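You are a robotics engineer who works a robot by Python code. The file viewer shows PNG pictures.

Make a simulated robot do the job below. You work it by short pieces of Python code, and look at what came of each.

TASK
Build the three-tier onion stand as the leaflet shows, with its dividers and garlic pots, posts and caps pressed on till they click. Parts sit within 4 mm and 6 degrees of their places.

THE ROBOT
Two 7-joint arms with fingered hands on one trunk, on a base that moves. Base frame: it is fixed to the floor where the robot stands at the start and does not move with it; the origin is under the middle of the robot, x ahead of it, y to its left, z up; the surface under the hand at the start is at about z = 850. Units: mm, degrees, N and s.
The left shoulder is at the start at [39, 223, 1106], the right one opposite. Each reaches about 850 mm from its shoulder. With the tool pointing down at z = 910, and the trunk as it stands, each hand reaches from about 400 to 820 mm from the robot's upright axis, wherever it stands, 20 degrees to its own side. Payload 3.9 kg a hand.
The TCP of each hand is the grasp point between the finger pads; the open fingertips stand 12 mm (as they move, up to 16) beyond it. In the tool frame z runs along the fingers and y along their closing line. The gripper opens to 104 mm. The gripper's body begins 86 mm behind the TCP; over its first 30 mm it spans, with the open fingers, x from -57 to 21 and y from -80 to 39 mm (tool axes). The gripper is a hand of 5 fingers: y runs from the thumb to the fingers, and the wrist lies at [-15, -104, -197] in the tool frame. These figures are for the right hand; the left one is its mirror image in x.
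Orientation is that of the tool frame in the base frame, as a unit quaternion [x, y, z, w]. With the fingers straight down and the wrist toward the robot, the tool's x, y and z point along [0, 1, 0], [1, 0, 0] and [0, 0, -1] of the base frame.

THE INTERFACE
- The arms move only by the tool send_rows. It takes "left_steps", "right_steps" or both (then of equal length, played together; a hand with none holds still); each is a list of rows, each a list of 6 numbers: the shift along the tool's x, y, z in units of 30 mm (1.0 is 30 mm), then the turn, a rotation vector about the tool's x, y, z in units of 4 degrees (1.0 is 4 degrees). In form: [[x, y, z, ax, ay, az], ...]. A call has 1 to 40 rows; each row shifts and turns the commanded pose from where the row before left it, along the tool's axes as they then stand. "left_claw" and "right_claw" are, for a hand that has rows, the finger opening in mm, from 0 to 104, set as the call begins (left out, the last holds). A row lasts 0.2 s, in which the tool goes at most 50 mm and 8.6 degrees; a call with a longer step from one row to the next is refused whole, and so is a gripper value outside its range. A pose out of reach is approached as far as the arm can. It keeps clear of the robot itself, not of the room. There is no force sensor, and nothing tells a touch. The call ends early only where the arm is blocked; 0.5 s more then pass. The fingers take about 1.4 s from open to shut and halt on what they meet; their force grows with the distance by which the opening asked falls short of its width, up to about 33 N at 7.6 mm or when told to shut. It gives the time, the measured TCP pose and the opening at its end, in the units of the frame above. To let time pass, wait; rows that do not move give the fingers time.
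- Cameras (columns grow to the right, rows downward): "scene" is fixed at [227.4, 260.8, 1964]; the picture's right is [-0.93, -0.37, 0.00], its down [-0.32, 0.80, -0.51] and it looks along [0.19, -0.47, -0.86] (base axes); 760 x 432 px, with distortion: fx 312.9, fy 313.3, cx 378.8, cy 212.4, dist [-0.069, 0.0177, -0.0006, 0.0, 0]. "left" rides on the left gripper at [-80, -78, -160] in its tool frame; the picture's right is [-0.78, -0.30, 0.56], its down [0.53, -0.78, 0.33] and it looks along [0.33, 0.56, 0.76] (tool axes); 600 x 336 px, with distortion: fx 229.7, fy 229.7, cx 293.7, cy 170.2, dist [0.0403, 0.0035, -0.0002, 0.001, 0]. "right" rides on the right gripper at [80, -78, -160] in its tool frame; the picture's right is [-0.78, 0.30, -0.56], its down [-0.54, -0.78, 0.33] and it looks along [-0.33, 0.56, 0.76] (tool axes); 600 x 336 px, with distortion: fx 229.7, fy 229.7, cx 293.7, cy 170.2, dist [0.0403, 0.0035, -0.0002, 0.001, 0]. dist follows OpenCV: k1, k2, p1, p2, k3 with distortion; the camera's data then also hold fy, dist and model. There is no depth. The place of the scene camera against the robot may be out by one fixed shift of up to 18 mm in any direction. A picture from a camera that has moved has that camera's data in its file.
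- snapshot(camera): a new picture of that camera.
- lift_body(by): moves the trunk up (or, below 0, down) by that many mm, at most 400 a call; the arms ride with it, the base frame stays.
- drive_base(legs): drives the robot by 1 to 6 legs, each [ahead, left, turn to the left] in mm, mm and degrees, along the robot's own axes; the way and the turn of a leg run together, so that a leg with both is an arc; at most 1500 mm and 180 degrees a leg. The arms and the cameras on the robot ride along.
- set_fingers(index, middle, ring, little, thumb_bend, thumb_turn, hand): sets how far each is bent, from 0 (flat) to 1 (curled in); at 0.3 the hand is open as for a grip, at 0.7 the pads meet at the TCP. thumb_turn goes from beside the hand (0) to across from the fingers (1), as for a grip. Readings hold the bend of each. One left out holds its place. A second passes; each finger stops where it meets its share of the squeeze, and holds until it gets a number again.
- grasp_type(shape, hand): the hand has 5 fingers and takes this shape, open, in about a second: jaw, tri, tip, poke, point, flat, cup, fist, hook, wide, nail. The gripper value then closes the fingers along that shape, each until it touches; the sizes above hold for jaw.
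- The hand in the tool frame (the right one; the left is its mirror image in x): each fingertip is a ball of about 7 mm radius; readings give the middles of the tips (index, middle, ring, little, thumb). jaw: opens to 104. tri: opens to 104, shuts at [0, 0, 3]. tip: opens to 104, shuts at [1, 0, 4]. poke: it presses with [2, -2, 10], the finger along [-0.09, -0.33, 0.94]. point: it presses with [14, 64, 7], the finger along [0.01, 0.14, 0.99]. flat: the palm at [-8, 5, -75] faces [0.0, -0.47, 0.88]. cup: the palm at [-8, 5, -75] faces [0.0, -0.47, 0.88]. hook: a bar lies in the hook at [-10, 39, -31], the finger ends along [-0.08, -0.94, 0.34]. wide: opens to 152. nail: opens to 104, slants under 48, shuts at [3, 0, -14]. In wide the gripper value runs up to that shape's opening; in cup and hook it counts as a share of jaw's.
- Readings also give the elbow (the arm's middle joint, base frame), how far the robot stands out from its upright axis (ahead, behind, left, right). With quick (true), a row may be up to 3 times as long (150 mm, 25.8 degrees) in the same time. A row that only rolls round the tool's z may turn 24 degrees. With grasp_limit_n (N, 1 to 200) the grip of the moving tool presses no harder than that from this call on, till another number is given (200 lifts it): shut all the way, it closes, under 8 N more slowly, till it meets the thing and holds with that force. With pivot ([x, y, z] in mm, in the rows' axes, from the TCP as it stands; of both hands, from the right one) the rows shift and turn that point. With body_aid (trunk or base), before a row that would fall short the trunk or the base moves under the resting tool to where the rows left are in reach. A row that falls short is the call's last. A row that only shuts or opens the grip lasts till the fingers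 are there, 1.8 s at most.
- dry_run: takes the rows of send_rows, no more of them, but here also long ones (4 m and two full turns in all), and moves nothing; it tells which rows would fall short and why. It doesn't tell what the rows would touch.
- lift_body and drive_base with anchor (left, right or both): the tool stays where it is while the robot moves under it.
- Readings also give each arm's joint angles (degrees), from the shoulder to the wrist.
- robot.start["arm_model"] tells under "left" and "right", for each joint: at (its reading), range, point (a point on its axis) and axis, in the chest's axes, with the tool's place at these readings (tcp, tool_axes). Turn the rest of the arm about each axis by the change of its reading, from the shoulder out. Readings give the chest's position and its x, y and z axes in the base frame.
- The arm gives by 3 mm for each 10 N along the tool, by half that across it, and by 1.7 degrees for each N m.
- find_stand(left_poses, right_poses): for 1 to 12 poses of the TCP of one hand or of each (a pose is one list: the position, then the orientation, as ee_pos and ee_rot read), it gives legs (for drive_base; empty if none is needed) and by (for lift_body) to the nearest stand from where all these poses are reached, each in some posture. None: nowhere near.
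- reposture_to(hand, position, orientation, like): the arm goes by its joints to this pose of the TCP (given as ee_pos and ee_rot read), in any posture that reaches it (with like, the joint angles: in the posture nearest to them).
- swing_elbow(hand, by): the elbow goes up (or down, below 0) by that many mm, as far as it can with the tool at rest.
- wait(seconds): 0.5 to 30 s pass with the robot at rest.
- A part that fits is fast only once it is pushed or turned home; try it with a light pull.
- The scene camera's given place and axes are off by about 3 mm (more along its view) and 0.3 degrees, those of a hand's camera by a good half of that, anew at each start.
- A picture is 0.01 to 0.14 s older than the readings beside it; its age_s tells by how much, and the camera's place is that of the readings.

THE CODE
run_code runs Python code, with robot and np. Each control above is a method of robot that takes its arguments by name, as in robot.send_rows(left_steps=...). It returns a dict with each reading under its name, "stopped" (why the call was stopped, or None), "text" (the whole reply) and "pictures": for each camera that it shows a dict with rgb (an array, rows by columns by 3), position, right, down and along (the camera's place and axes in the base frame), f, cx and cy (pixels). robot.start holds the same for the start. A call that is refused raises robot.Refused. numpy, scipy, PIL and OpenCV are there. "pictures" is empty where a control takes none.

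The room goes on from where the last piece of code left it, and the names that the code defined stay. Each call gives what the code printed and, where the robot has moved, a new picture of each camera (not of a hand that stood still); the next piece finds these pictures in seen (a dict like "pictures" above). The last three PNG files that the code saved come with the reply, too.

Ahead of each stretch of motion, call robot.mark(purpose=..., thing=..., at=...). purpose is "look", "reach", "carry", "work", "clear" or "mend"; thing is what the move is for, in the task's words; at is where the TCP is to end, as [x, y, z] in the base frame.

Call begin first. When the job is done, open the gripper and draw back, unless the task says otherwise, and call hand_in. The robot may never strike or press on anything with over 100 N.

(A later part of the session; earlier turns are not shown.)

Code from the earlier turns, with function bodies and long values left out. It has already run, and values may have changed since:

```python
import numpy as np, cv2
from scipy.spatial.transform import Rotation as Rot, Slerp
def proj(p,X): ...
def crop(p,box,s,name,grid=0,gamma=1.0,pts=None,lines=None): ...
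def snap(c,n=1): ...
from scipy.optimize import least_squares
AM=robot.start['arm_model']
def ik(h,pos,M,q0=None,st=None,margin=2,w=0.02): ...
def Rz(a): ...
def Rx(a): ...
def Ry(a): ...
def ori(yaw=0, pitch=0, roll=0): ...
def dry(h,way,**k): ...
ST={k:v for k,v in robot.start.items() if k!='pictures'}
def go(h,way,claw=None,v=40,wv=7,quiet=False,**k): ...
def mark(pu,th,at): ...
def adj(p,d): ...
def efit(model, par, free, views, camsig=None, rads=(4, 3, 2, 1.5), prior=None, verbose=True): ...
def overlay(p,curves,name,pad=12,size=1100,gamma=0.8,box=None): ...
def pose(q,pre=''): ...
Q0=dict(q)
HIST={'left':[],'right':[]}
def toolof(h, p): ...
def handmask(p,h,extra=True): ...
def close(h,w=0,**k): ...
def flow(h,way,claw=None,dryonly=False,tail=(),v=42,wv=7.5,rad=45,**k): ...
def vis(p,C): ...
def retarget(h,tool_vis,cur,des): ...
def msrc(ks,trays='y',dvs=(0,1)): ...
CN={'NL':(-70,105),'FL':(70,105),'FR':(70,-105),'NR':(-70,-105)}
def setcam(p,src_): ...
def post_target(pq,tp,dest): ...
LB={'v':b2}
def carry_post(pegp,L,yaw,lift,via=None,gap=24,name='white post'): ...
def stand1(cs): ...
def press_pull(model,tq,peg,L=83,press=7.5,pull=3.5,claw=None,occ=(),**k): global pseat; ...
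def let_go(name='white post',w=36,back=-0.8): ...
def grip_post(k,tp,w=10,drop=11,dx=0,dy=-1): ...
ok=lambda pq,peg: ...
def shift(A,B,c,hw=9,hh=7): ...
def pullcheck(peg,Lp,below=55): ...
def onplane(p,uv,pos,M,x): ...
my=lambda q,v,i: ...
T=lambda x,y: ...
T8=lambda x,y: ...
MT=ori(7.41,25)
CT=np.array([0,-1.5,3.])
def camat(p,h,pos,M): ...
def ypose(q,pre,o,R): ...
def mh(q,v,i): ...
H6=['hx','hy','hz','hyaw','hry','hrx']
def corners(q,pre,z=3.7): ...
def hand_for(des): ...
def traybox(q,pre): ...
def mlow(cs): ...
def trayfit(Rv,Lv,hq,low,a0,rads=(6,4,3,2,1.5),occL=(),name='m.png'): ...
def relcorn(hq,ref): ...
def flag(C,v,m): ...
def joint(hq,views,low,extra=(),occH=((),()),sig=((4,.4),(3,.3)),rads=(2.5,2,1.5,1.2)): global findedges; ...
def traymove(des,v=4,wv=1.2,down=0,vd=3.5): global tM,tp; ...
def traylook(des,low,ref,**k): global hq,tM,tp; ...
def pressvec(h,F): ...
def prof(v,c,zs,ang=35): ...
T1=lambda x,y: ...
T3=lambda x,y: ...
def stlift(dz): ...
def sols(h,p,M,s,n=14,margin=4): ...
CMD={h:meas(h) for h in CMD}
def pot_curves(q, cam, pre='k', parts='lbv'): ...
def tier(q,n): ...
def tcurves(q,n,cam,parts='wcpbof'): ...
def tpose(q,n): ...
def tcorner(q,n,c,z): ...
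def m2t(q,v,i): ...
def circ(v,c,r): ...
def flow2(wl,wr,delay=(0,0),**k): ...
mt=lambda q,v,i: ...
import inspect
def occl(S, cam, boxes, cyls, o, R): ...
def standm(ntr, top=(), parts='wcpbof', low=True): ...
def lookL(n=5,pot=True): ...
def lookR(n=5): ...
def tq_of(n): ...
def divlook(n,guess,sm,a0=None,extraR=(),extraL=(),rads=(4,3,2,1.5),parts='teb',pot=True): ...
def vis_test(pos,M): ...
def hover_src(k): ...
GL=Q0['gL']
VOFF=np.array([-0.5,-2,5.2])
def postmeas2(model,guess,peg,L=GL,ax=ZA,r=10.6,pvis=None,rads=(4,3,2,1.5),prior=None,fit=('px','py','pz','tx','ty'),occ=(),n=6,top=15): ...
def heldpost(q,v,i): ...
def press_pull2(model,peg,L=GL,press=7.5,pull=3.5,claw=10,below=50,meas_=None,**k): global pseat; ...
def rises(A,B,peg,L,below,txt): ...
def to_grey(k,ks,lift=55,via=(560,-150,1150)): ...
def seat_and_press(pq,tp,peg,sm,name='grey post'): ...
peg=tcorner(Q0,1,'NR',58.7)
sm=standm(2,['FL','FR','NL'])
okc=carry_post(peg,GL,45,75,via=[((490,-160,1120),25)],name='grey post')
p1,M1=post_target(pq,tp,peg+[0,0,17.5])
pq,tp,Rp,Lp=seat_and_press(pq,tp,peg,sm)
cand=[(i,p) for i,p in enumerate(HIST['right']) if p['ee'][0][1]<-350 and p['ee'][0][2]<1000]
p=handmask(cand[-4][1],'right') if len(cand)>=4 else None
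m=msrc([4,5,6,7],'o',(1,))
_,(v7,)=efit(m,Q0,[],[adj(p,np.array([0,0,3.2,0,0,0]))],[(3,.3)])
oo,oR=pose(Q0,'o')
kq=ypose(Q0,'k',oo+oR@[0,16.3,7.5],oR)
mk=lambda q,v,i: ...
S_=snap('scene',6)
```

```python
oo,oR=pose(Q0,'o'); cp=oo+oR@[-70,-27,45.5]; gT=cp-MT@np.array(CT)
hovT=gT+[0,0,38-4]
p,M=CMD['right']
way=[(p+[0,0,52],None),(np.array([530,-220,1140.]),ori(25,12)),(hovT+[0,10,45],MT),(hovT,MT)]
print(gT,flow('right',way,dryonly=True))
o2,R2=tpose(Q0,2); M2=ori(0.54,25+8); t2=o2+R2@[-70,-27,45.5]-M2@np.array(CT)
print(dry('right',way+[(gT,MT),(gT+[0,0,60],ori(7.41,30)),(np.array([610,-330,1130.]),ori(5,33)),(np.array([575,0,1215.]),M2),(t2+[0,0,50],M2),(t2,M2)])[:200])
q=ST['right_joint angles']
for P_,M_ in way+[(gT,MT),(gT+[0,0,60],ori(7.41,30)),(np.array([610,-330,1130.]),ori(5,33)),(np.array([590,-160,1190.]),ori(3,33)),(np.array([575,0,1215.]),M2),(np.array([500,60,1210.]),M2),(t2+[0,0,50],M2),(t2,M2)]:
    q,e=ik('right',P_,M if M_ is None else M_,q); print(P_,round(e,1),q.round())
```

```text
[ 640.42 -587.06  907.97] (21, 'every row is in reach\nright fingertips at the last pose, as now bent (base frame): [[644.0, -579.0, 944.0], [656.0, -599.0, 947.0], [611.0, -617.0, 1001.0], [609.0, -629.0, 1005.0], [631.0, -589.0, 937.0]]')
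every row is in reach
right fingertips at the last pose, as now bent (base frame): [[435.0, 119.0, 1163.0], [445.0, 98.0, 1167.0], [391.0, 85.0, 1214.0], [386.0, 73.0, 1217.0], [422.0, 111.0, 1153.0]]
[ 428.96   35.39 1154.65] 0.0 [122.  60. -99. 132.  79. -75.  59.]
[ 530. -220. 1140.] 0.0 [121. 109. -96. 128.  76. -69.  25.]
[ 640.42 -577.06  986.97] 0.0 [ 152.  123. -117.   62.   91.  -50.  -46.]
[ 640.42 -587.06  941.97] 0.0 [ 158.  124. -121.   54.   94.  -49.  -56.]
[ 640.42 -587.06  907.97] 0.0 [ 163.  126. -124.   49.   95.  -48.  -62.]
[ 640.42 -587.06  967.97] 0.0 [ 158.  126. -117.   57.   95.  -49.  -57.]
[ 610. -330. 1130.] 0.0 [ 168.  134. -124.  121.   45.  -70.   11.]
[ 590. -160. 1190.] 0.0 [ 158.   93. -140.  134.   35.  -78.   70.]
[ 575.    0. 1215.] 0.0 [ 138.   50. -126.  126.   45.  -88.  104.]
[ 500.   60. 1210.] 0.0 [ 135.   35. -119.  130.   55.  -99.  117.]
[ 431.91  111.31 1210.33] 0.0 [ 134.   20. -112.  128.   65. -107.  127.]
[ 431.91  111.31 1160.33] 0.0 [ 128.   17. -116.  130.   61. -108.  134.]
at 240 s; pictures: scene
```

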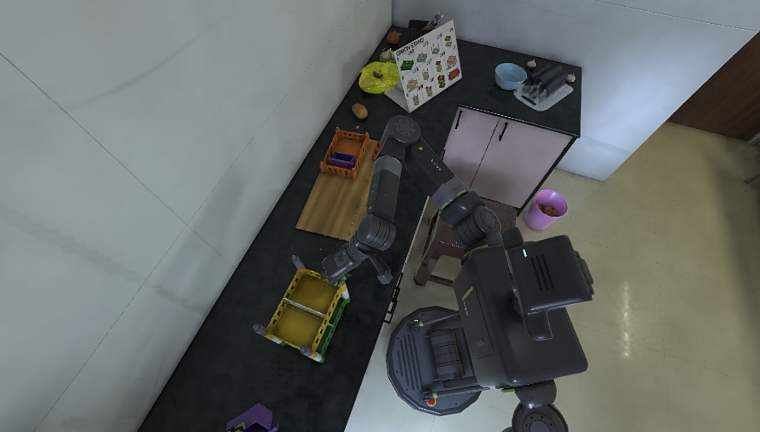

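```python
let_go('grey post')
p,M=CMD['right']; way[0]=(p+[0,0,56],None)
mark('reach','orange tray',hovT)
flow('right',way,rad=35)
Ra=lookR(6); m=msrc([],'o',(1,))
_,(va,)=efit(m,Q0,[],[adj(Ra,np.array([-1,-1,3.5,0,0,0]))],[(3,.3)])
tp,tM=toolof('right',va); print('vis',tp,tp-CMD['right'][0])
overlay(va,vis(va,m(Q0,va,0)+mk(kq,va,0)),'a.png',box=(100,20,420,336),size=1000)
La=lookL(6); sm=standm(2,list(CN))
_,(b2,)=efit(sm,Q0,[],[setcam(La,LB['v'])],[(4,.4)],rads=(5,4,3,2,1.5)); LB['v']=b2
overlay(b2,vis(b2,sm(Q0,b2,1)),'b.png',box=(350,100,600,336),size=1100)
```

```text
open 34.4
right pos [ 639.3 -587.7  943.7] err [-1.12 -0.64  1.73] rot err [-0.12  0.19  0.21] w 34.4 q [149, 122, -124, 56, 103, -44, -55]
t 247.7 stopped: None

  med res [(0.23, 181)] cam [[-1.67, 2.35, -0.88, 0.02, -0.08, -0.18]]
vis [ 636.1  -588.08  945.59] [-4.32 -1.03  3.61]

  med res [(0.26, 453)] cam [[4.14, 2.52, -0.58, 0.02, -0.04, -0.54]]
at 248 s; pictures: scene, right, a.png, b.png
```

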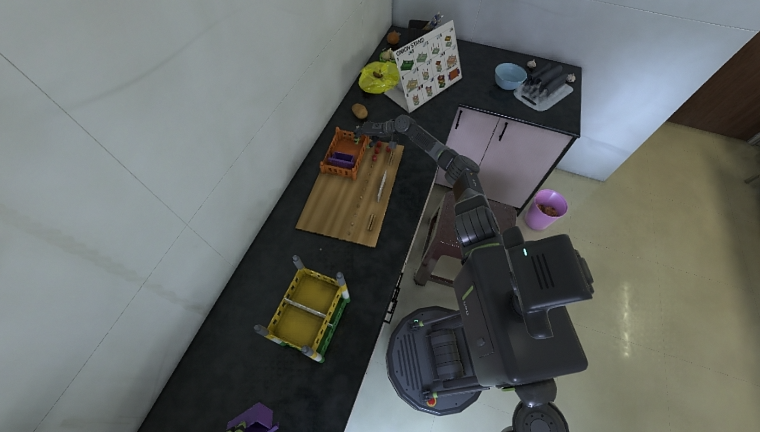

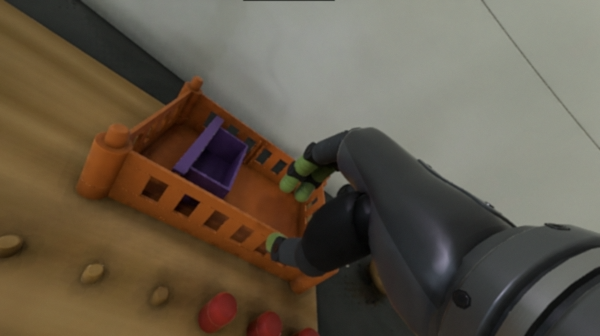

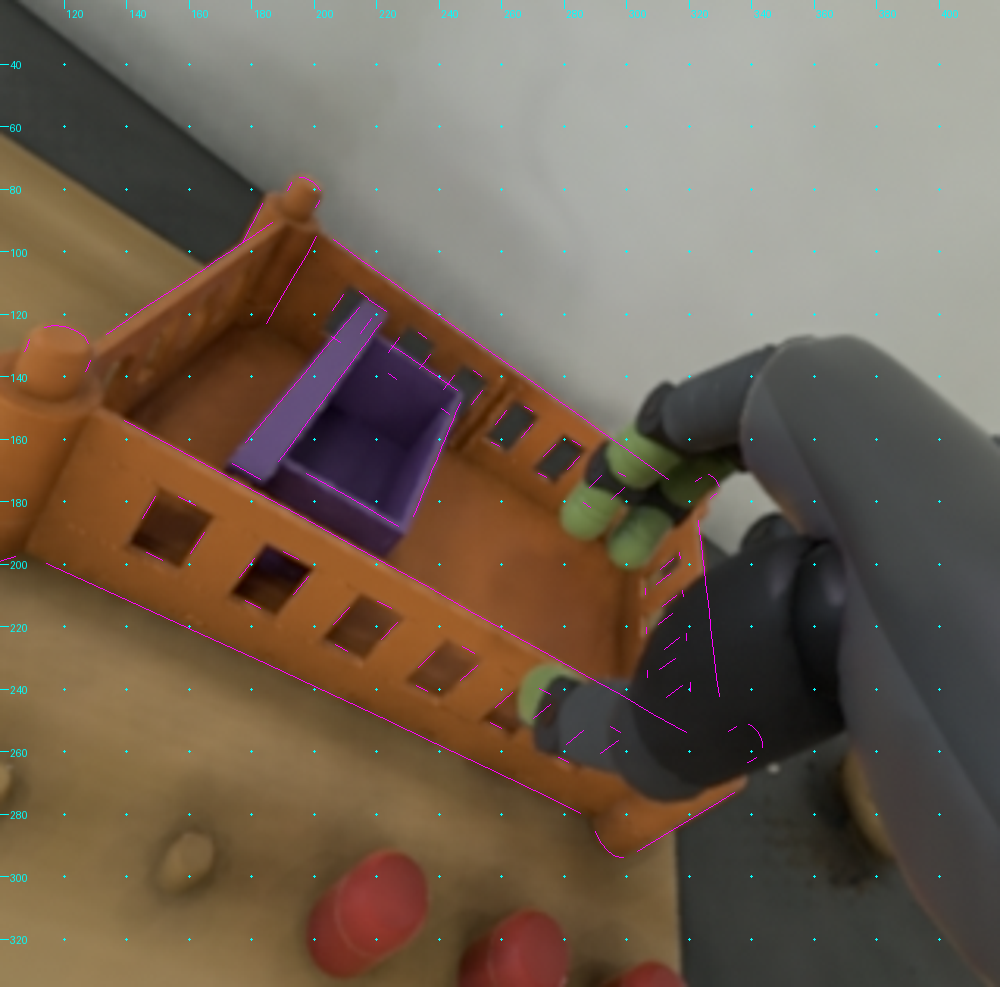

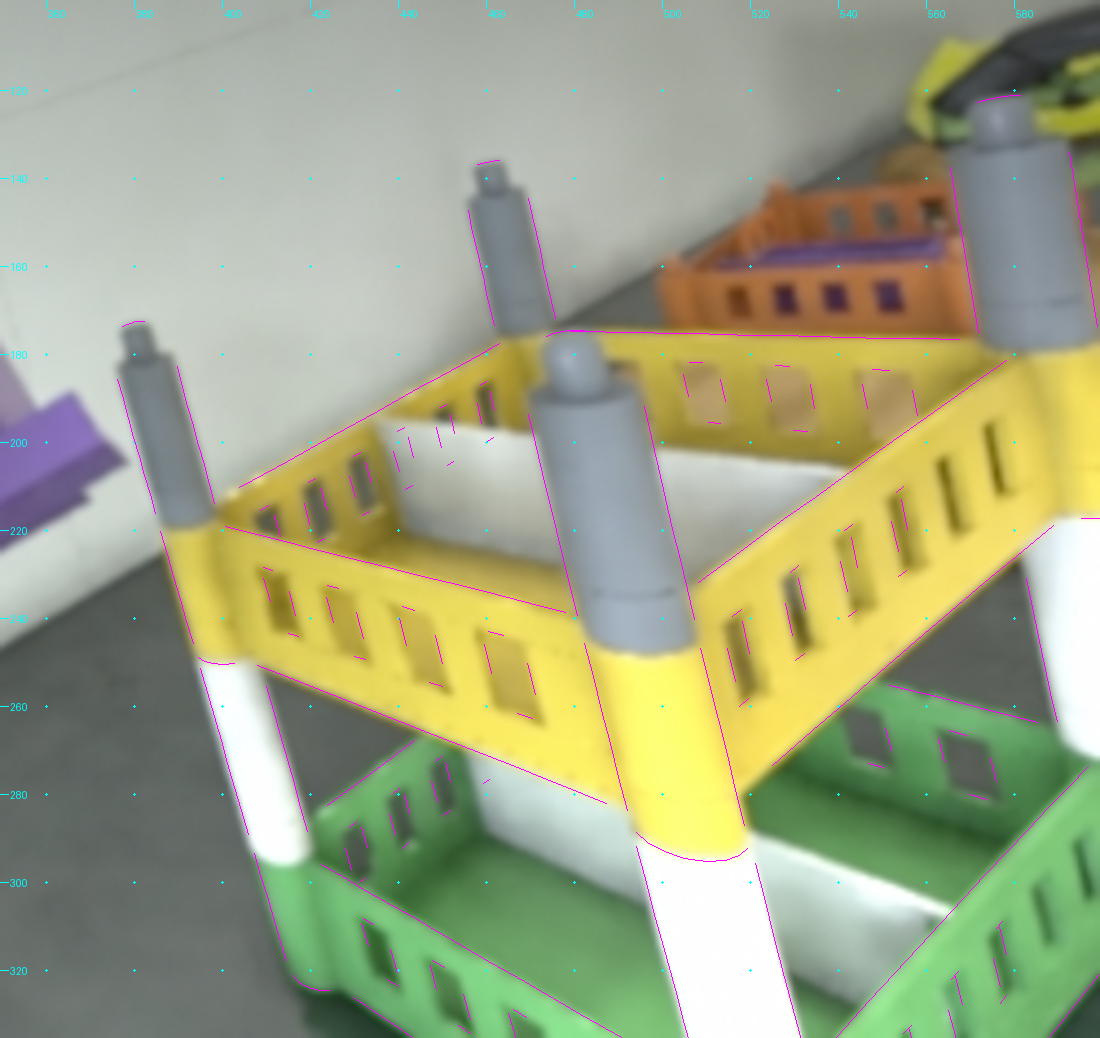

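```python
off=tp-CMD['right'][0]; g=gT-off
mark('reach','orange tray',g)
go('right',[(g+[0,0,8],None,15),(g,None)],claw=26,quiet=True)
close('right',0)
Ra=lookR(5)
_,(va,)=efit(m,Q0,[],[camat(Ra,'right',CMD['right'][0]+off,tM)],[(3,.3)]); tp,tM=toolof('right',va); print(tp,gT)
mark('carry','orange tray',g+[0,0,40])
go('right',[(g+[0,0,6],None,3),(g+[0,0,18],None,6),(g+[0,0,42],None,12)]); print(ST['right_fingertips'])
Rb=lookR(6); vb=camat(Rb,'right',tp+[0,0,42],tM)
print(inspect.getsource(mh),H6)
hq=ypose(Q0,'h',oo+[0,0,36],oR@Ry(4))
hq,_=efit(mh,hq,H6,[vb],rads=(8,6,4,3,2,1.5))
overlay(vb,vis(vb,mh(hq,vb,0)),'a.png',box=(60,40,400,336),size=1000)
```

```text
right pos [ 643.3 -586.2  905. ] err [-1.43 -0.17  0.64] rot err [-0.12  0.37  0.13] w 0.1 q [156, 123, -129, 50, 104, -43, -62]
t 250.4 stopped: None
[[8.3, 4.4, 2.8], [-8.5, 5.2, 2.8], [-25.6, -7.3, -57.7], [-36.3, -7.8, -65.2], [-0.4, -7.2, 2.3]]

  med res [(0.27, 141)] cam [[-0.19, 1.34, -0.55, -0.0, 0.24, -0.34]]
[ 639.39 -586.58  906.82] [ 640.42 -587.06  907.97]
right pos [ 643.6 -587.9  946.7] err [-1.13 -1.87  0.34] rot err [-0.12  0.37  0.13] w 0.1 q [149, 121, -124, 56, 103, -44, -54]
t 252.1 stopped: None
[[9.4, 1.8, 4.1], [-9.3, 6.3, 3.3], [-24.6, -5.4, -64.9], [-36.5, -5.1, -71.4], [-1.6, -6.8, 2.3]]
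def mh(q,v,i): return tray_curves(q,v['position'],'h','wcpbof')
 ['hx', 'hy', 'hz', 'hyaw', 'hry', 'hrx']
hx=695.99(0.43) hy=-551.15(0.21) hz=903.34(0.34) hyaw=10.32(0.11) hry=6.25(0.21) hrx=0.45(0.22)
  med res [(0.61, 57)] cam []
at 252 s; pictures: scene, right, a.png
```

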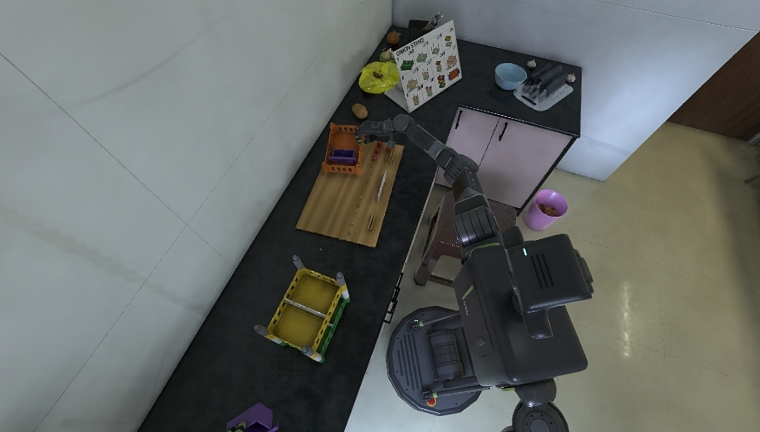

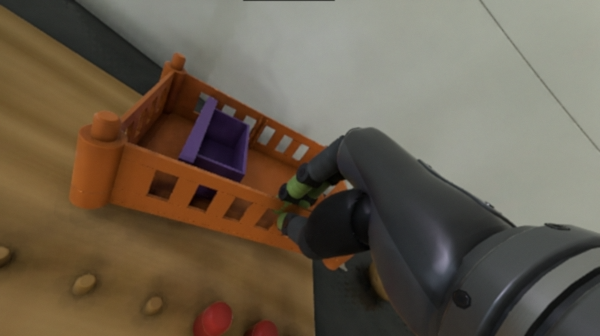

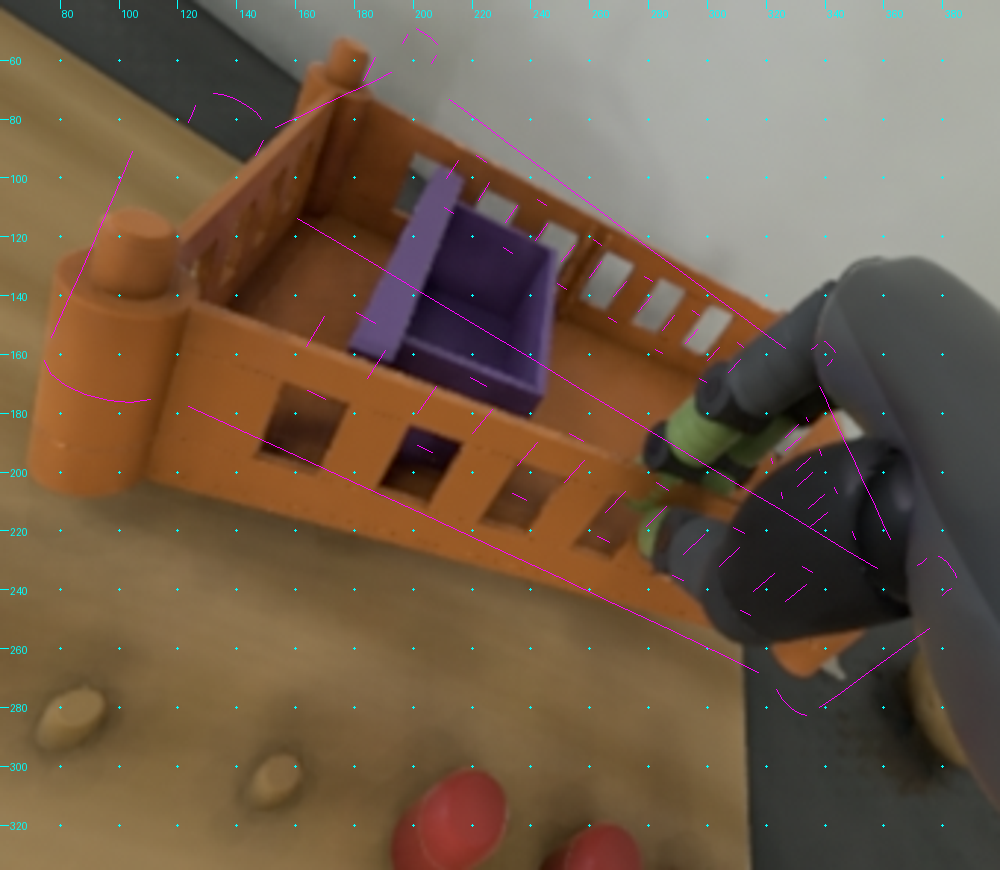

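```python
tpv=tp+[0,0,42]
def pnp(v,pairs,anchor):
    def f(x):
        R=Rot.from_euler('ZYX',x[3:],degrees=True).as_matrix(); o=x[:3]
        r=[(proj(v,o+R@np.array(X,float))[0]-uv) for X,uv in pairs]
        return np.r_[np.ravel(r),(o+R@anchor[0]-anchor[1])/2]
    r=least_squares(f,np.r_[oo+[0,0,35],7.4,4,0]); print(r.x,r.fun)
    return r.x[:3],Rot.from_euler('ZYX',r.x[3:],degrees=True).as_matrix()
o_,R_=pnp(vb,[((-70,105,71.7),(106,117)),((70,105,71.7),(178,56)),((-71.6,68.7,33.7),(163,184)),((-71.6,41.2,33.7),(203,197)),((-71.6,13.7,33.7),(237,209)),((68.6,-13.7,33.7),(265,135)),((68.6,-68.7,33.7),(300,152))],(np.array([-70,-27,45.5]),tpv+tM@np.array(CT)))
hq,_=efit(mh,ypose(Q0,'h',o_,R_),H6,[vb],rads=(5,4,3,2,1.5))
overlay(vb,vis(vb,mh(hq,vb,0)),'a.png',box=(60,40,400,336),size=1000)
print(corners(hq,'h')); o_,R_=pose(hq,'h'); print('grip in tray',R_.T@(tpv+tM@np.array(CT)-o_), 'tips',(tpv+np.array(ST['right_fingertips'])@tM.T-o_)@R_)
```

```text
[ 701.72 -548.23  896.25   15.89    2.37   -7.33] [ 1.12 -1.    0.09  0.18 -1.3   1.81 -0.93  0.82  0.06 -0.65  0.39 -0.05  0.14 -0.86  1.43 -0.2   1.11]
hx=700.42(0.17) hy=-548.23(0.10) hz=895.60(0.18) hyaw=15.77(0.06) hry=2.22(0.08) hrx=-6.04(0.10)
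  med res [(0.26, 148)] cam []
[[ 604.34 -466.46  890.95]
 [ 738.97 -428.44  885.53]
 [ 796.55 -629.18  907.61]
 [ 661.92 -667.2   913.03]]
grip in tray [-71.14 -25.16  44.74] tips [[ -66.3   -16.51   46.21]
 [ -65.56  -35.73   46.86]
 [-108.69  -50.52  101.11]
 [-113.16  -62.45  105.77]
 [ -76.37  -25.77   42.89]]
at 252 s; pictures: a.png
```

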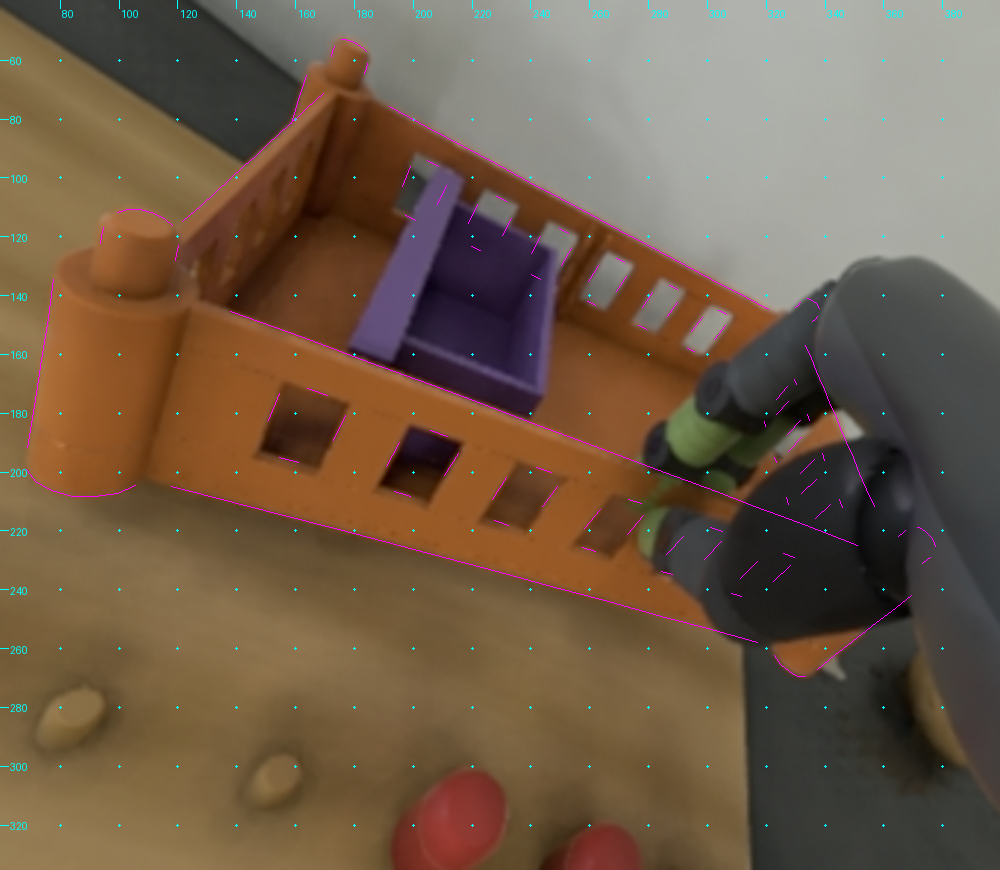

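```python
tp=tpv
o2,R2=tpose(Q0,2)
def hf(des): return retarget('right',tp,pose(hq,'h'),des)
def carryway(ex=np.eye(3)):
    return [hf((np.array([700,-535,955.]),Rz(9)@ex)),hf((np.array([685,-330,1080.]),Rz(7)@ex)),hf((np.array([645,-20,1168.]),Rz(4)@ex)),hf((o2+[0,0,52],R2@ex))]
for nm,ex_ in(('none',np.eye(3)),('pitch',Ry(-5)),('roll',Rx(5)),('both',Ry(-5)@Rx(5)),('both+yaw',Ry(-5)@Rx(5)@Rz(-4))):
    W=carryway(ex_)+[hf((o2,R2@ex_))]
    print(nm,dry('right',W)[:300].split('\n')[0])
    q=ST['right_joint angles']
    for P_,M_ in W: q,e=ik('right',P_,M_,q)
    print(P_,e,q.round())
print(flow('right',carryway(),dryonly=True,v=32,wv=4,rad=90))
```

```text
none every row is in reach
[ 436.46  113.33 1157.12] 0.0017869269541087788 [ 121.   20. -108.  125.   64. -113.  137.]
pitch every row is in reach
[ 432.54  113.29 1150.73] 0.00197565169752437 [ 124.   16. -113.  126.   63. -113.  143.]
roll every row is in reach
[ 436.5   109.24 1154.71] 0.001910833311404788 [ 121.   23. -108.  128.   62. -112.  141.]
both every row is in reach
[ 432.79  109.2  1148.33] 0.0021666900827300955 [ 122.   18. -113.  129.   60. -113.  147.]
both+yaw every row is in reach
[ 431.1   114.2  1148.63] 0.001924590769682319 [ 124.   15. -114.  126.   65. -113.  151.]
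(29, 'every row is in reach\nright fingertips at the last pose, as now bent (base frame): [[439.0, 121.0, 1208.0], [440.0, 103.0, 1207.0], [397.0, 86.0, 1262.0], [392.0, 74.0, 1266.0], [428.0, 112.0, 1204.0]]')
at 252 s; pictures: scene
```

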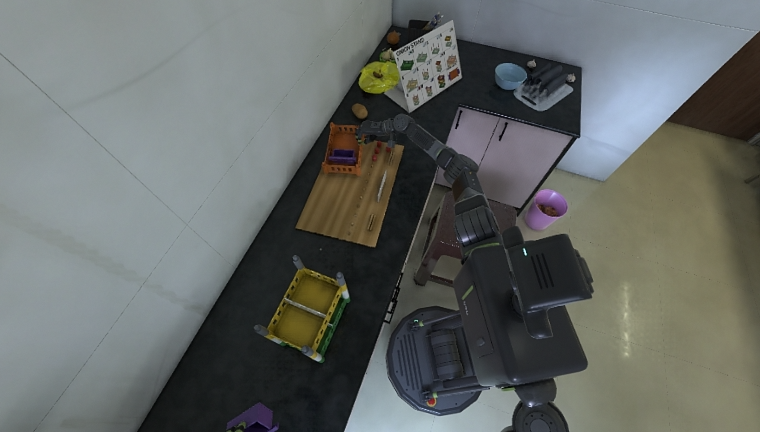

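```python
ex_=Ry(-1.5)@Rx(1.5)
desH=(o2+[0,0,52],R2@ex_)
W=[hf((np.array([700,-535,975.]),Rz(10)@ex_)),hf((np.array([685,-320,1150.]),Rz(7)@ex_)),hf((np.array([645,-20,1178.]),Rz(4)@ex_)),hf(desH)]
n,t=flow('right',W,dryonly=True,v=32,wv=4,rad=90); print(n,t[:100])
if t.startswith('every'):
    p0,M0=CMD['right']
    mark('carry','orange tray',W[-1][0])
    flow('right',W,v=32,wv=4,rad=90); print(ST['right_fingertips'])
    tp=CMD['right'][0]+VOFF; tM=CMD['right'][1]@M0.T@tM
    Rv=lookR(5); Lv=lookL(5)
    a0=camat(Rv,'right',tp,tM); b0=setcam(Lv,LB['v'])
    hq=ypose(Q0,'h',desH[0],R2)
    overlay(a0,vis(a0,mh(hq,a0,0)+sm(Q0,a0,0)),'a.png',box=(40,20,400,336),size=1000)
    overlay(b0,vis(b0,mh(hq,b0,0)+sm(Q0,b0,1)),'b.png',box=(330,20,600,300),size=1000)
```

```text
29 every row is in reach
right fingertips at the last pose, as now bent (base frame): [[439.0, 120.0, 1
right pos [ 434.1  114.6 1206.3] err [-1.15  2.53 -0.25] rot err [ 0.1   0.17 -0.02] w 0.1 q [137, 18, -114, 124, 74, -103, 137]
t 258.4 stopped: None
[[9.4, 1.8, 4.1], [-9.8, 4.9, 3.4], [-25.0, -4.0, -65.4], [-36.5, -5.1, -71.4], [0.2, -7.1, 2.0]]
at 258 s; pictures: scene, right, a.png, b.png
```

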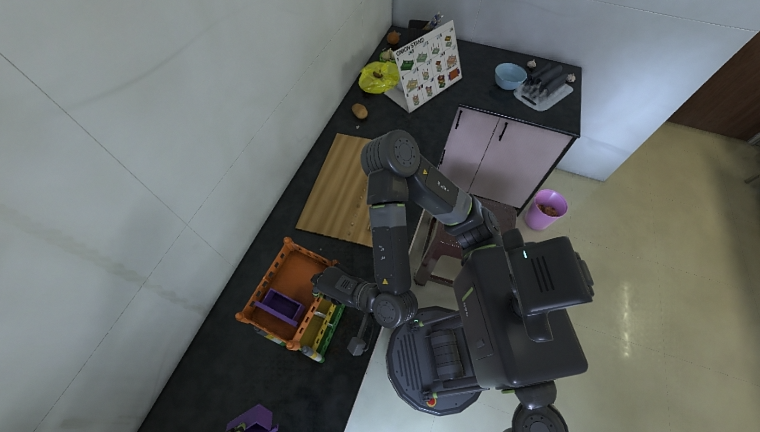

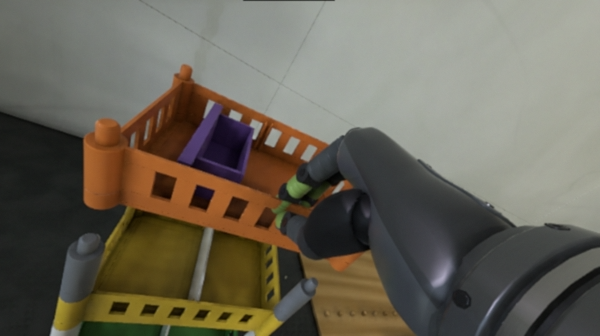

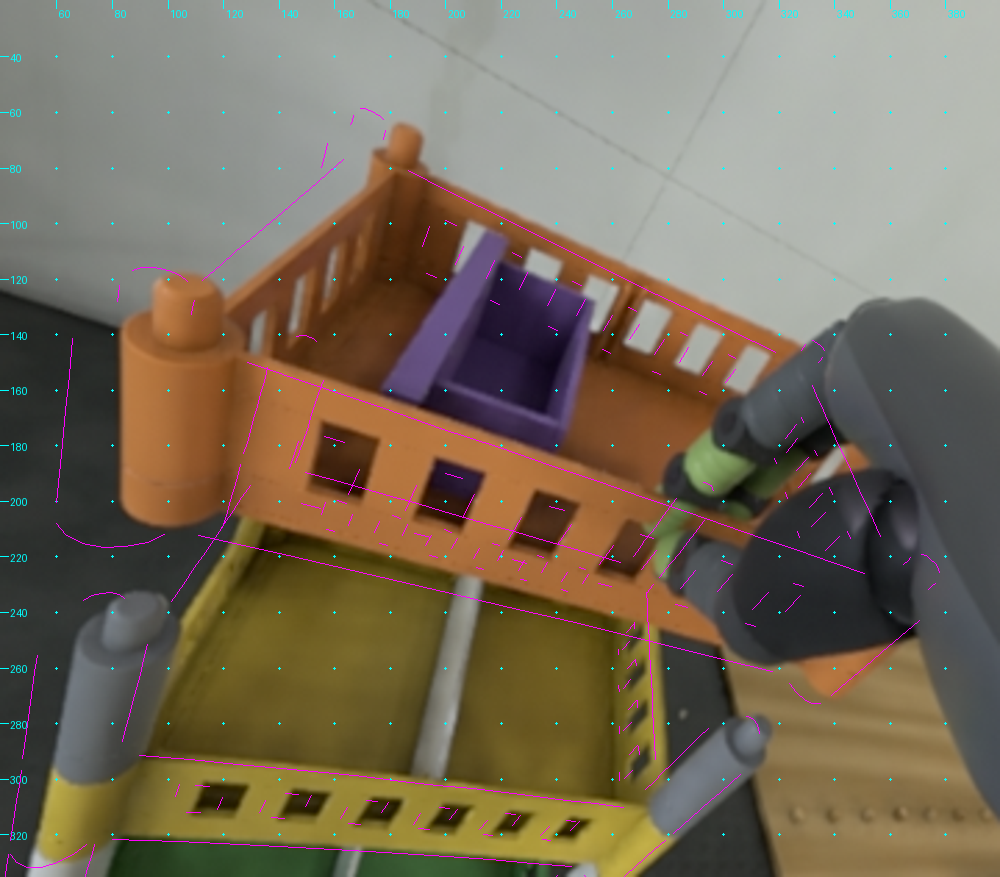

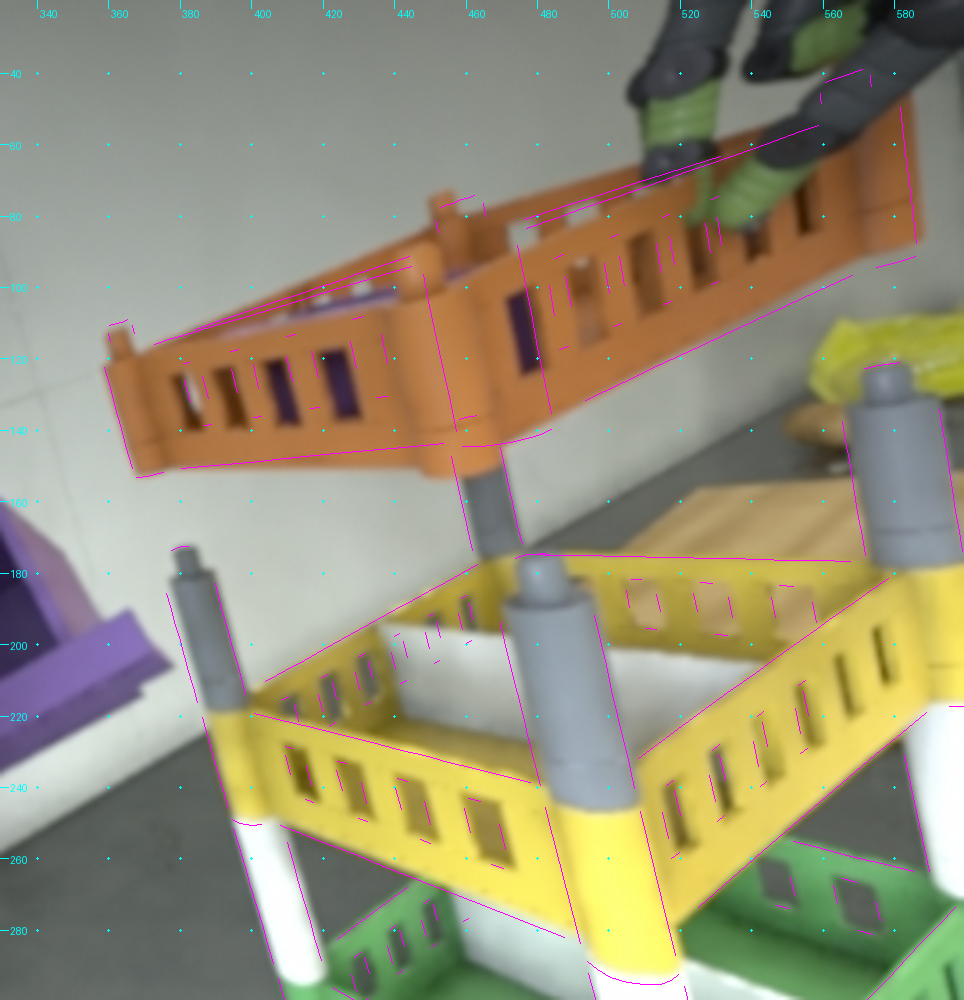

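```python
def campnp(v,pairs,sig=(6,.5)):
    f=lambda x:np.r_[np.ravel([proj(adj(v,x),X)[0]-uv for X,uv in pairs]),x/np.repeat(sig,3)]
    r=least_squares(f,np.zeros(6)); print('cam',r.x,'res',np.abs(r.fun[:-6]).max()); return adj(v,r.x)
o1,R1=tpose(Q0,1)
a1=campnp(a0,[(tcorner(Q0,1,'NL',137),(89,238)),(tcorner(Q0,1,'NR',137),(311,282))]+[(o1+R1@[-71.6,y,33.7],uv) for y,uv in zip((68.7,41.2,13.7,-13.7,-41.2,-68.7),((119,307),(150,309),(177,311),(202,314),(224,316),(246,317)))])
def pnp2(obs,x0):
    def f(x):
        R=Rot.from_euler('ZYX',x[3:],degrees=True).as_matrix()
        return np.ravel([proj(v,x[:3]+R@np.array(X,float))[0]-uv for v,X,uv in obs])
    r=least_squares(f,x0); print(r.x,np.abs(r.fun).max()); return r.x[:3],Rot.from_euler('ZYX',r.x[3:],degrees=True).as_matrix()
o_,R_=pnp2([(a1,(-70,105,71.7),(107,123)),(a1,(70,105,71.7),(186,66)),(a1,(-71.6,68.7,33.7),(163,186)),(a1,(-71.6,41.2,33.7),(203,198)),(a1,(-71.6,13.7,33.7),(234,209)),(b0,(70,105,71.7),(363,112)),(b0,(-70,105,71.7),(446,89)),(b0,(70,-105,71.7),(454,74))],np.r_[desH[0],0,0,0])
hq,tp,tM=trayfit(Rv,Lv,ypose(Q0,'h',o_,R_),sm,a1)
print(relcorn(hq,(o2,R2)))
```

```text
cam [-2.16  4.25  3.9   0.38  0.34  0.2 ] res 1.4516410048374269
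[ 506.83  134.66 1167.54   -3.76   -2.06   -4.04] 2.220448367968288

  med res [(0.15, 173), (0.27, 447)] cam [[0.13, 3.11, -5.26, -0.56, -0.54, -0.18], [-0.43, 2.8, -0.46, -0.1, 0.03, 0.04]]
hx=507.65(0.10) hy=136.05(0.07) hz=1165.16(0.08) hyaw=-3.67(0.04) hry=-2.46(0.05) hrx=-3.95(0.05)
  med res [(0.26, 139), (0.27, 192)] cam []
vis-cmd [-2.1   5.03  4.55]
[[13.71  1.87 43.42]
 [13.21 -8.4  49.43]
 [-2.8  -7.29 63.88]
 [-2.29  2.98 57.86]]
at 258 s; pictures: a.png, b.png
```

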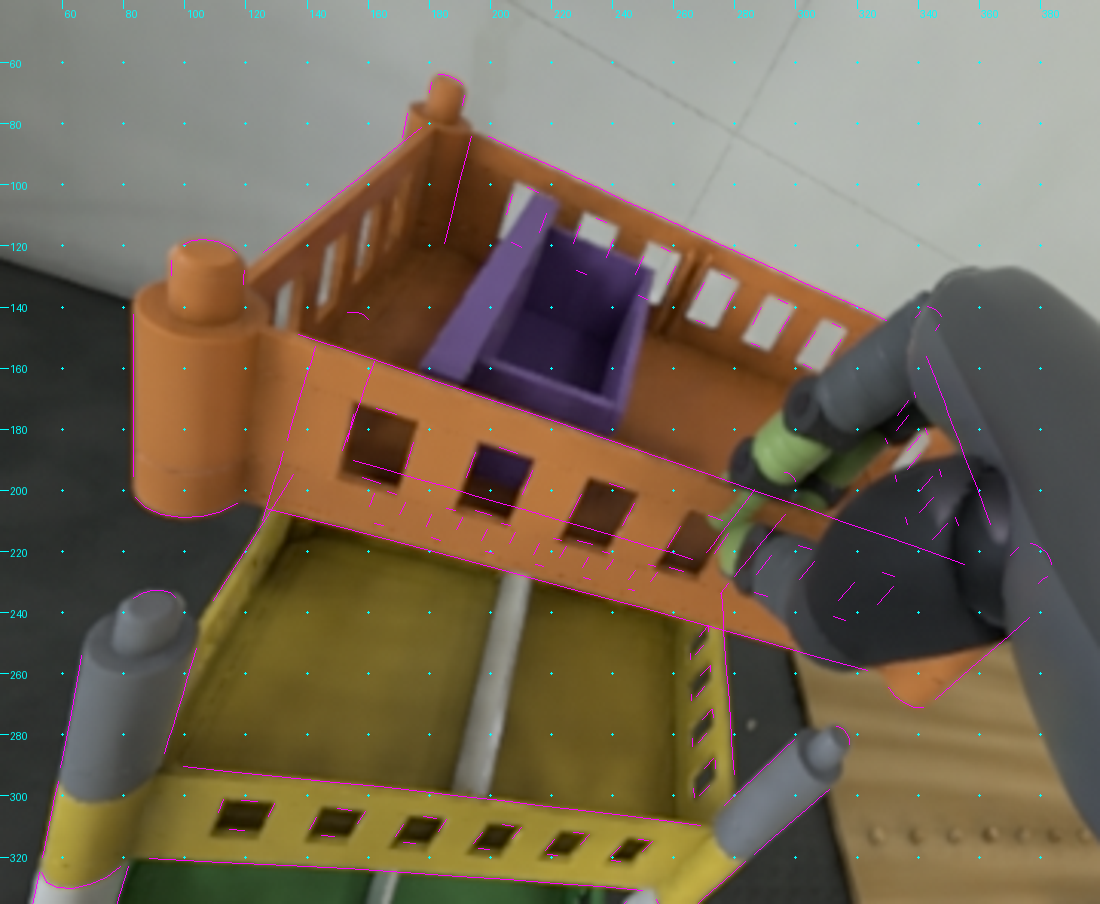

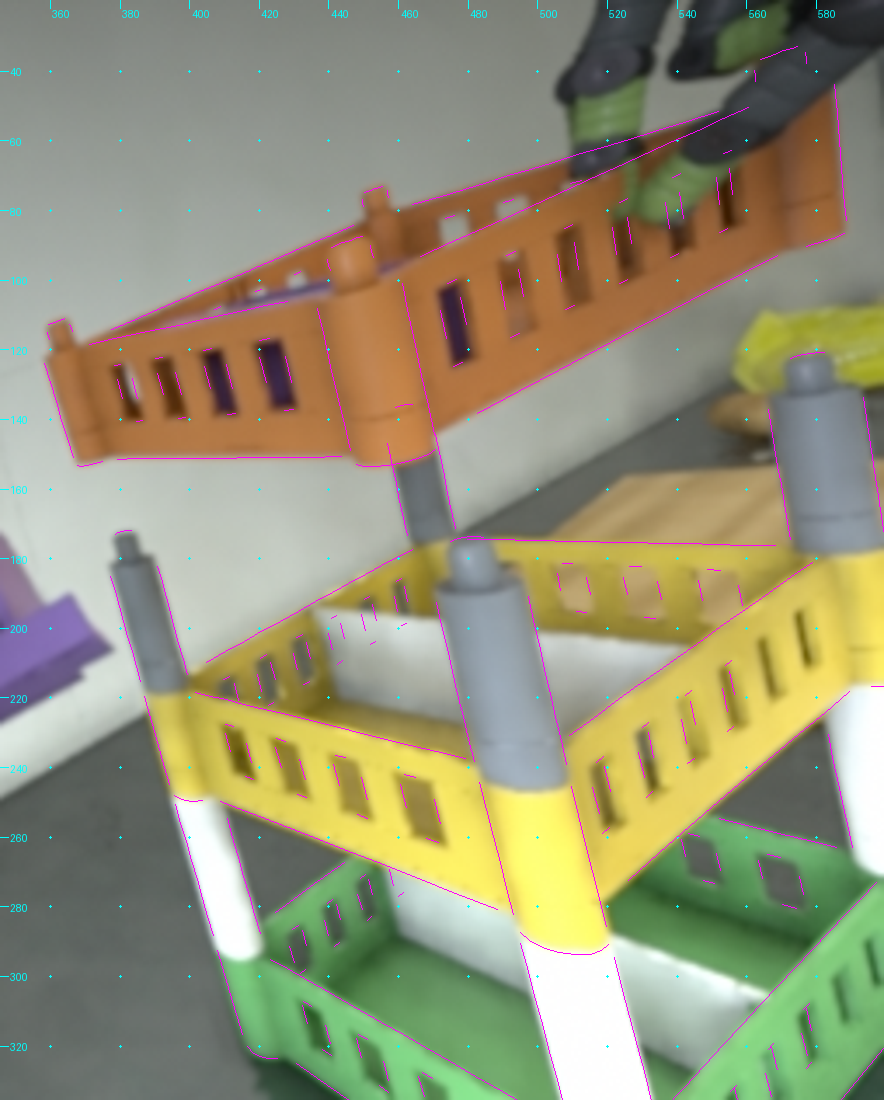

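```python
des=(o2+[0,0,22],R2)
p1,M1=retarget('right',tp,pose(hq,'h'),des); print(dry('right',[(p1,M1),(p1-[0,0,24],M1)])[:50])
mark('carry','orange tray',p1)
traymove(des,v=7,wv=1.4)
traylook(des,sm,(o2,R2))
```

```text
every row is in reach
right fingertips at the last
right pos [ 431.1  104.7 1175.8] err [-2.19 -1.57 -0.45] rot err [-0.16 -0.01 -0.08] w 0.1 q [138, 21, -118, 131, 70, -96, 143]
t 260.8 stopped: None
[[9.4, 1.8, 4.1], [-9.8, 4.9, 3.4], [-25.0, -4.0, -65.4], [-36.5, -5.1, -71.4], [0.2, -7.1, 2.0]]

  med res [(0.13, 191), (0.25, 413)] cam [[0.07, -1.65, -1.35, -0.28, -0.16, -0.09], [0.36, -0.24, -0.05, -0.0, 0.0, -0.02]]
hx=503.53(0.10) hy=131.13(0.07) hz=1132.30(0.08) hyaw=-3.03(0.05) hry=0.06(0.06) hrx=-1.30(0.05)
  med res [(0.27, 147), (0.35, 193)] cam []
vis-cmd [-1.78  2.54  3.88]
[[  8.1   -3.65  18.49]
 [  7.83 -12.36  18.34]
 [ -5.23 -11.9   23.1 ]
 [ -4.96  -3.19  23.25]]
at 261 s; pictures: scene, right, a.png, b.png
```

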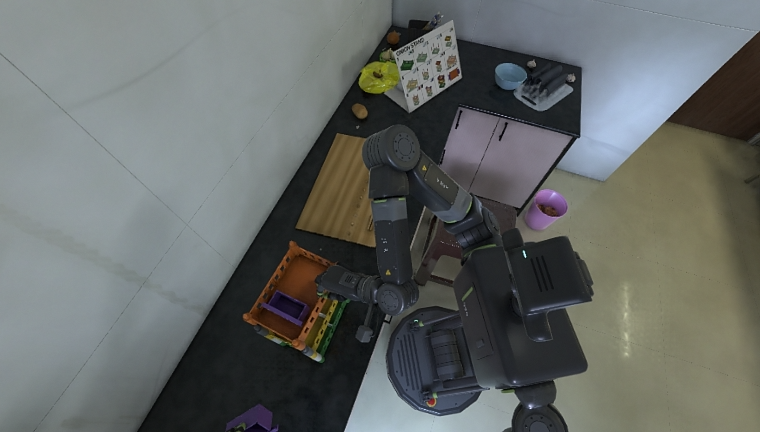

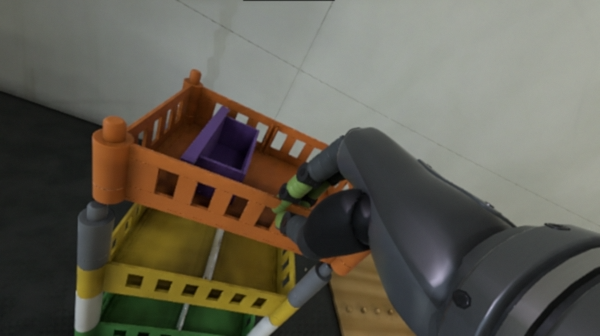

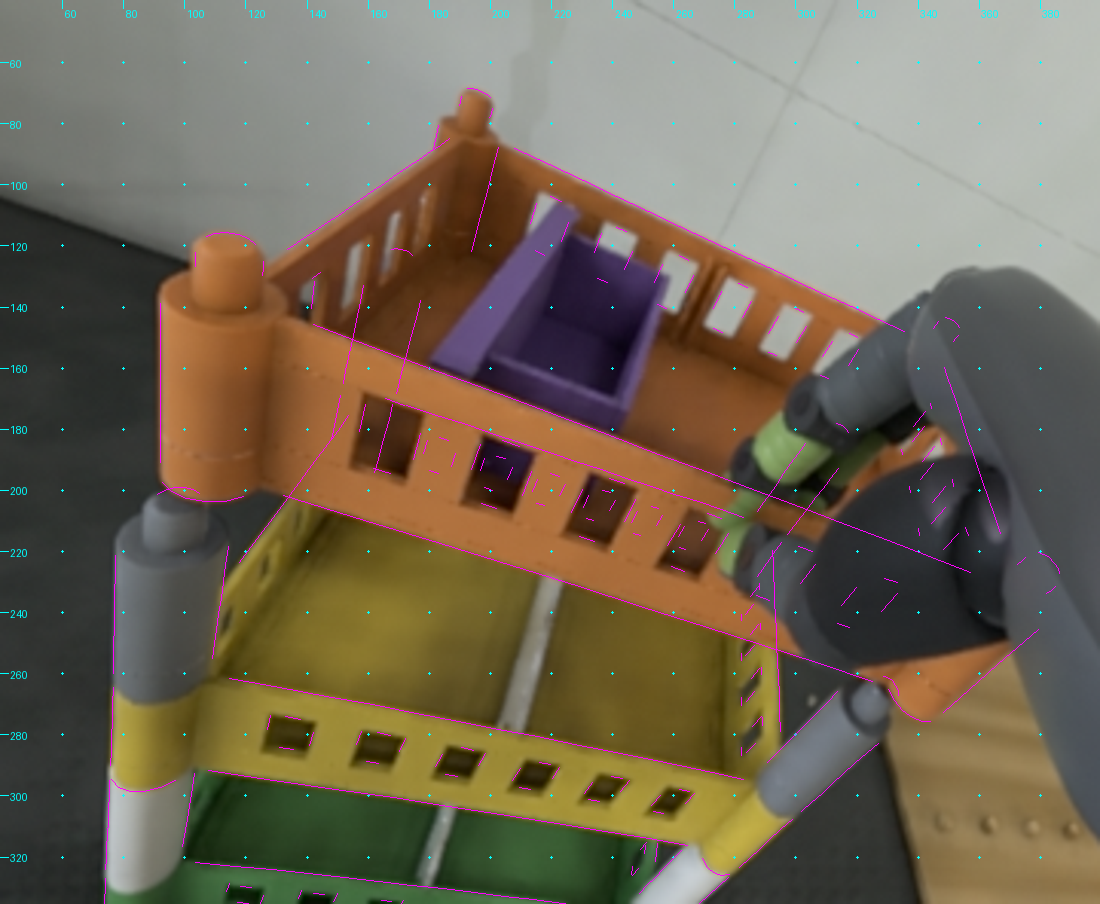

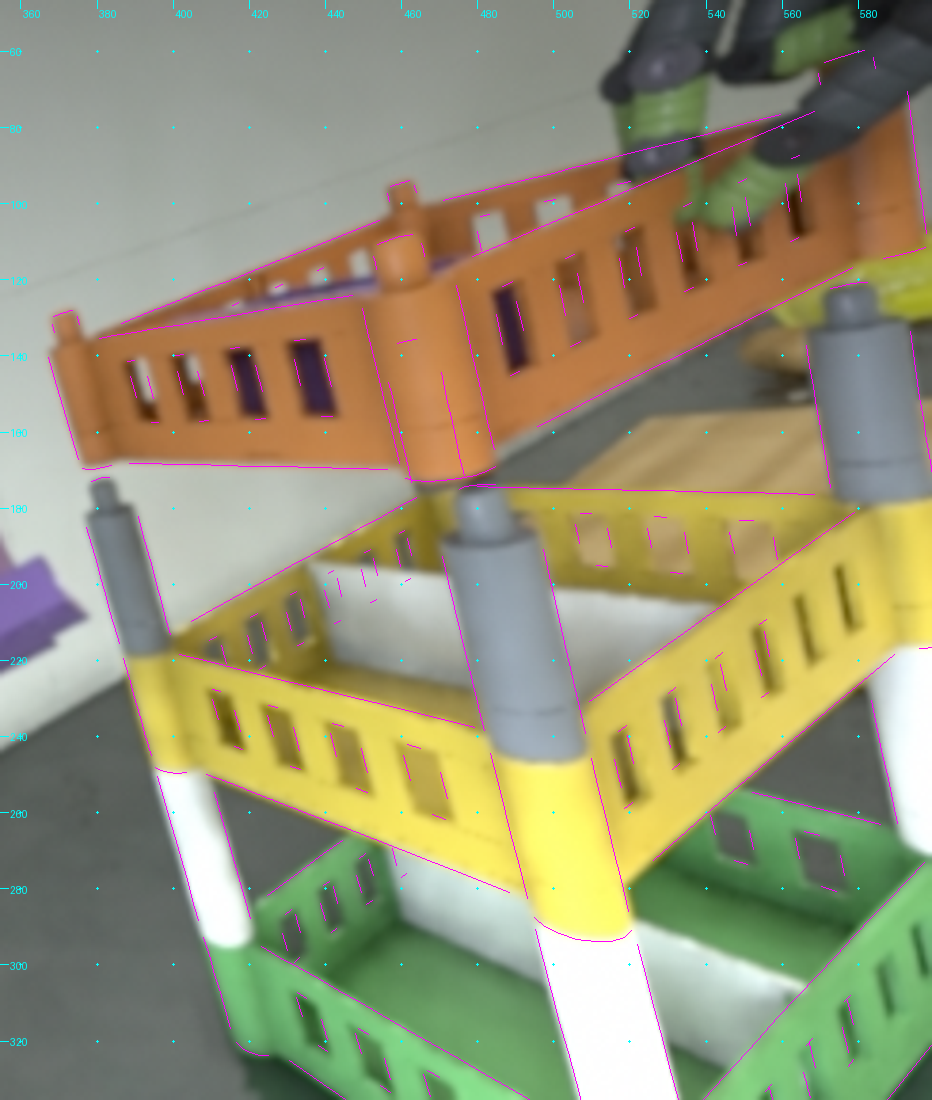

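```python
traylook(pose(hq,'h'),sm,(o2,R2),rads=(3,2,1.5))
des=(o2+[0,0,21],R2)
traymove(des,v=4,wv=1.0)
traylook(des,sm,(o2,R2))
```

```text
med res [(0.14, 192), (0.26, 411)] cam [[-0.03, 0.03, 0.0, -0.0, -0.0, -0.0], [-0.03, 0.04, -0.1, -0.01, -0.0, 0.0]]
hx=503.53(0.10) hy=131.13(0.07) hz=1132.30(0.08) hyaw=-3.01(0.05) hry=0.06(0.06) hrx=-1.29(0.05)
  med res [(0.26, 147), (0.33, 192)] cam []
vis-cmd [-1.81  2.55  3.9 ]
[[  8.06  -3.67  18.5 ]
 [  7.79 -12.33  18.35]
 [ -5.19 -11.87  23.09]
 [ -4.92  -3.21  23.24]]
right pos [ 431.8  108.8 1176.5] err [-1.47  0.17  0.73] rot err [-0.08  0.16 -0.06] w 0.1 q [138, 24, -118, 133, 66, -94, 142]
t 262.4 stopped: None
[[9.4, 1.8, 4.1], [-9.8, 4.9, 3.4], [-25.0, -4.0, -65.4], [-36.5, -5.1, -71.4], [0.2, -7.1, 2.0]]

  med res [(0.14, 204), (0.24, 413)] cam [[0.61, -0.49, 0.77, 0.05, 0.22, 0.05], [0.06, 0.04, 0.11, 0.01, 0.01, -0.01]]
hx=502.00(0.09) hy=137.83(0.08) hz=1132.06(0.08) hyaw=0.31(0.04) hry=0.32(0.06) hrx=-0.57(0.05)
  med res [(0.3, 148), (0.3, 198)] cam []
vis-cmd [-1.63  2.31  4.1 ]
[[ 0.41 -0.82 19.91]
 [ 0.4  -1.4  19.12]
 [-0.45 -1.39 21.21]
 [-0.44 -0.81 21.99]]
at 262 s; pictures: scene, right, a.png, b.png
```

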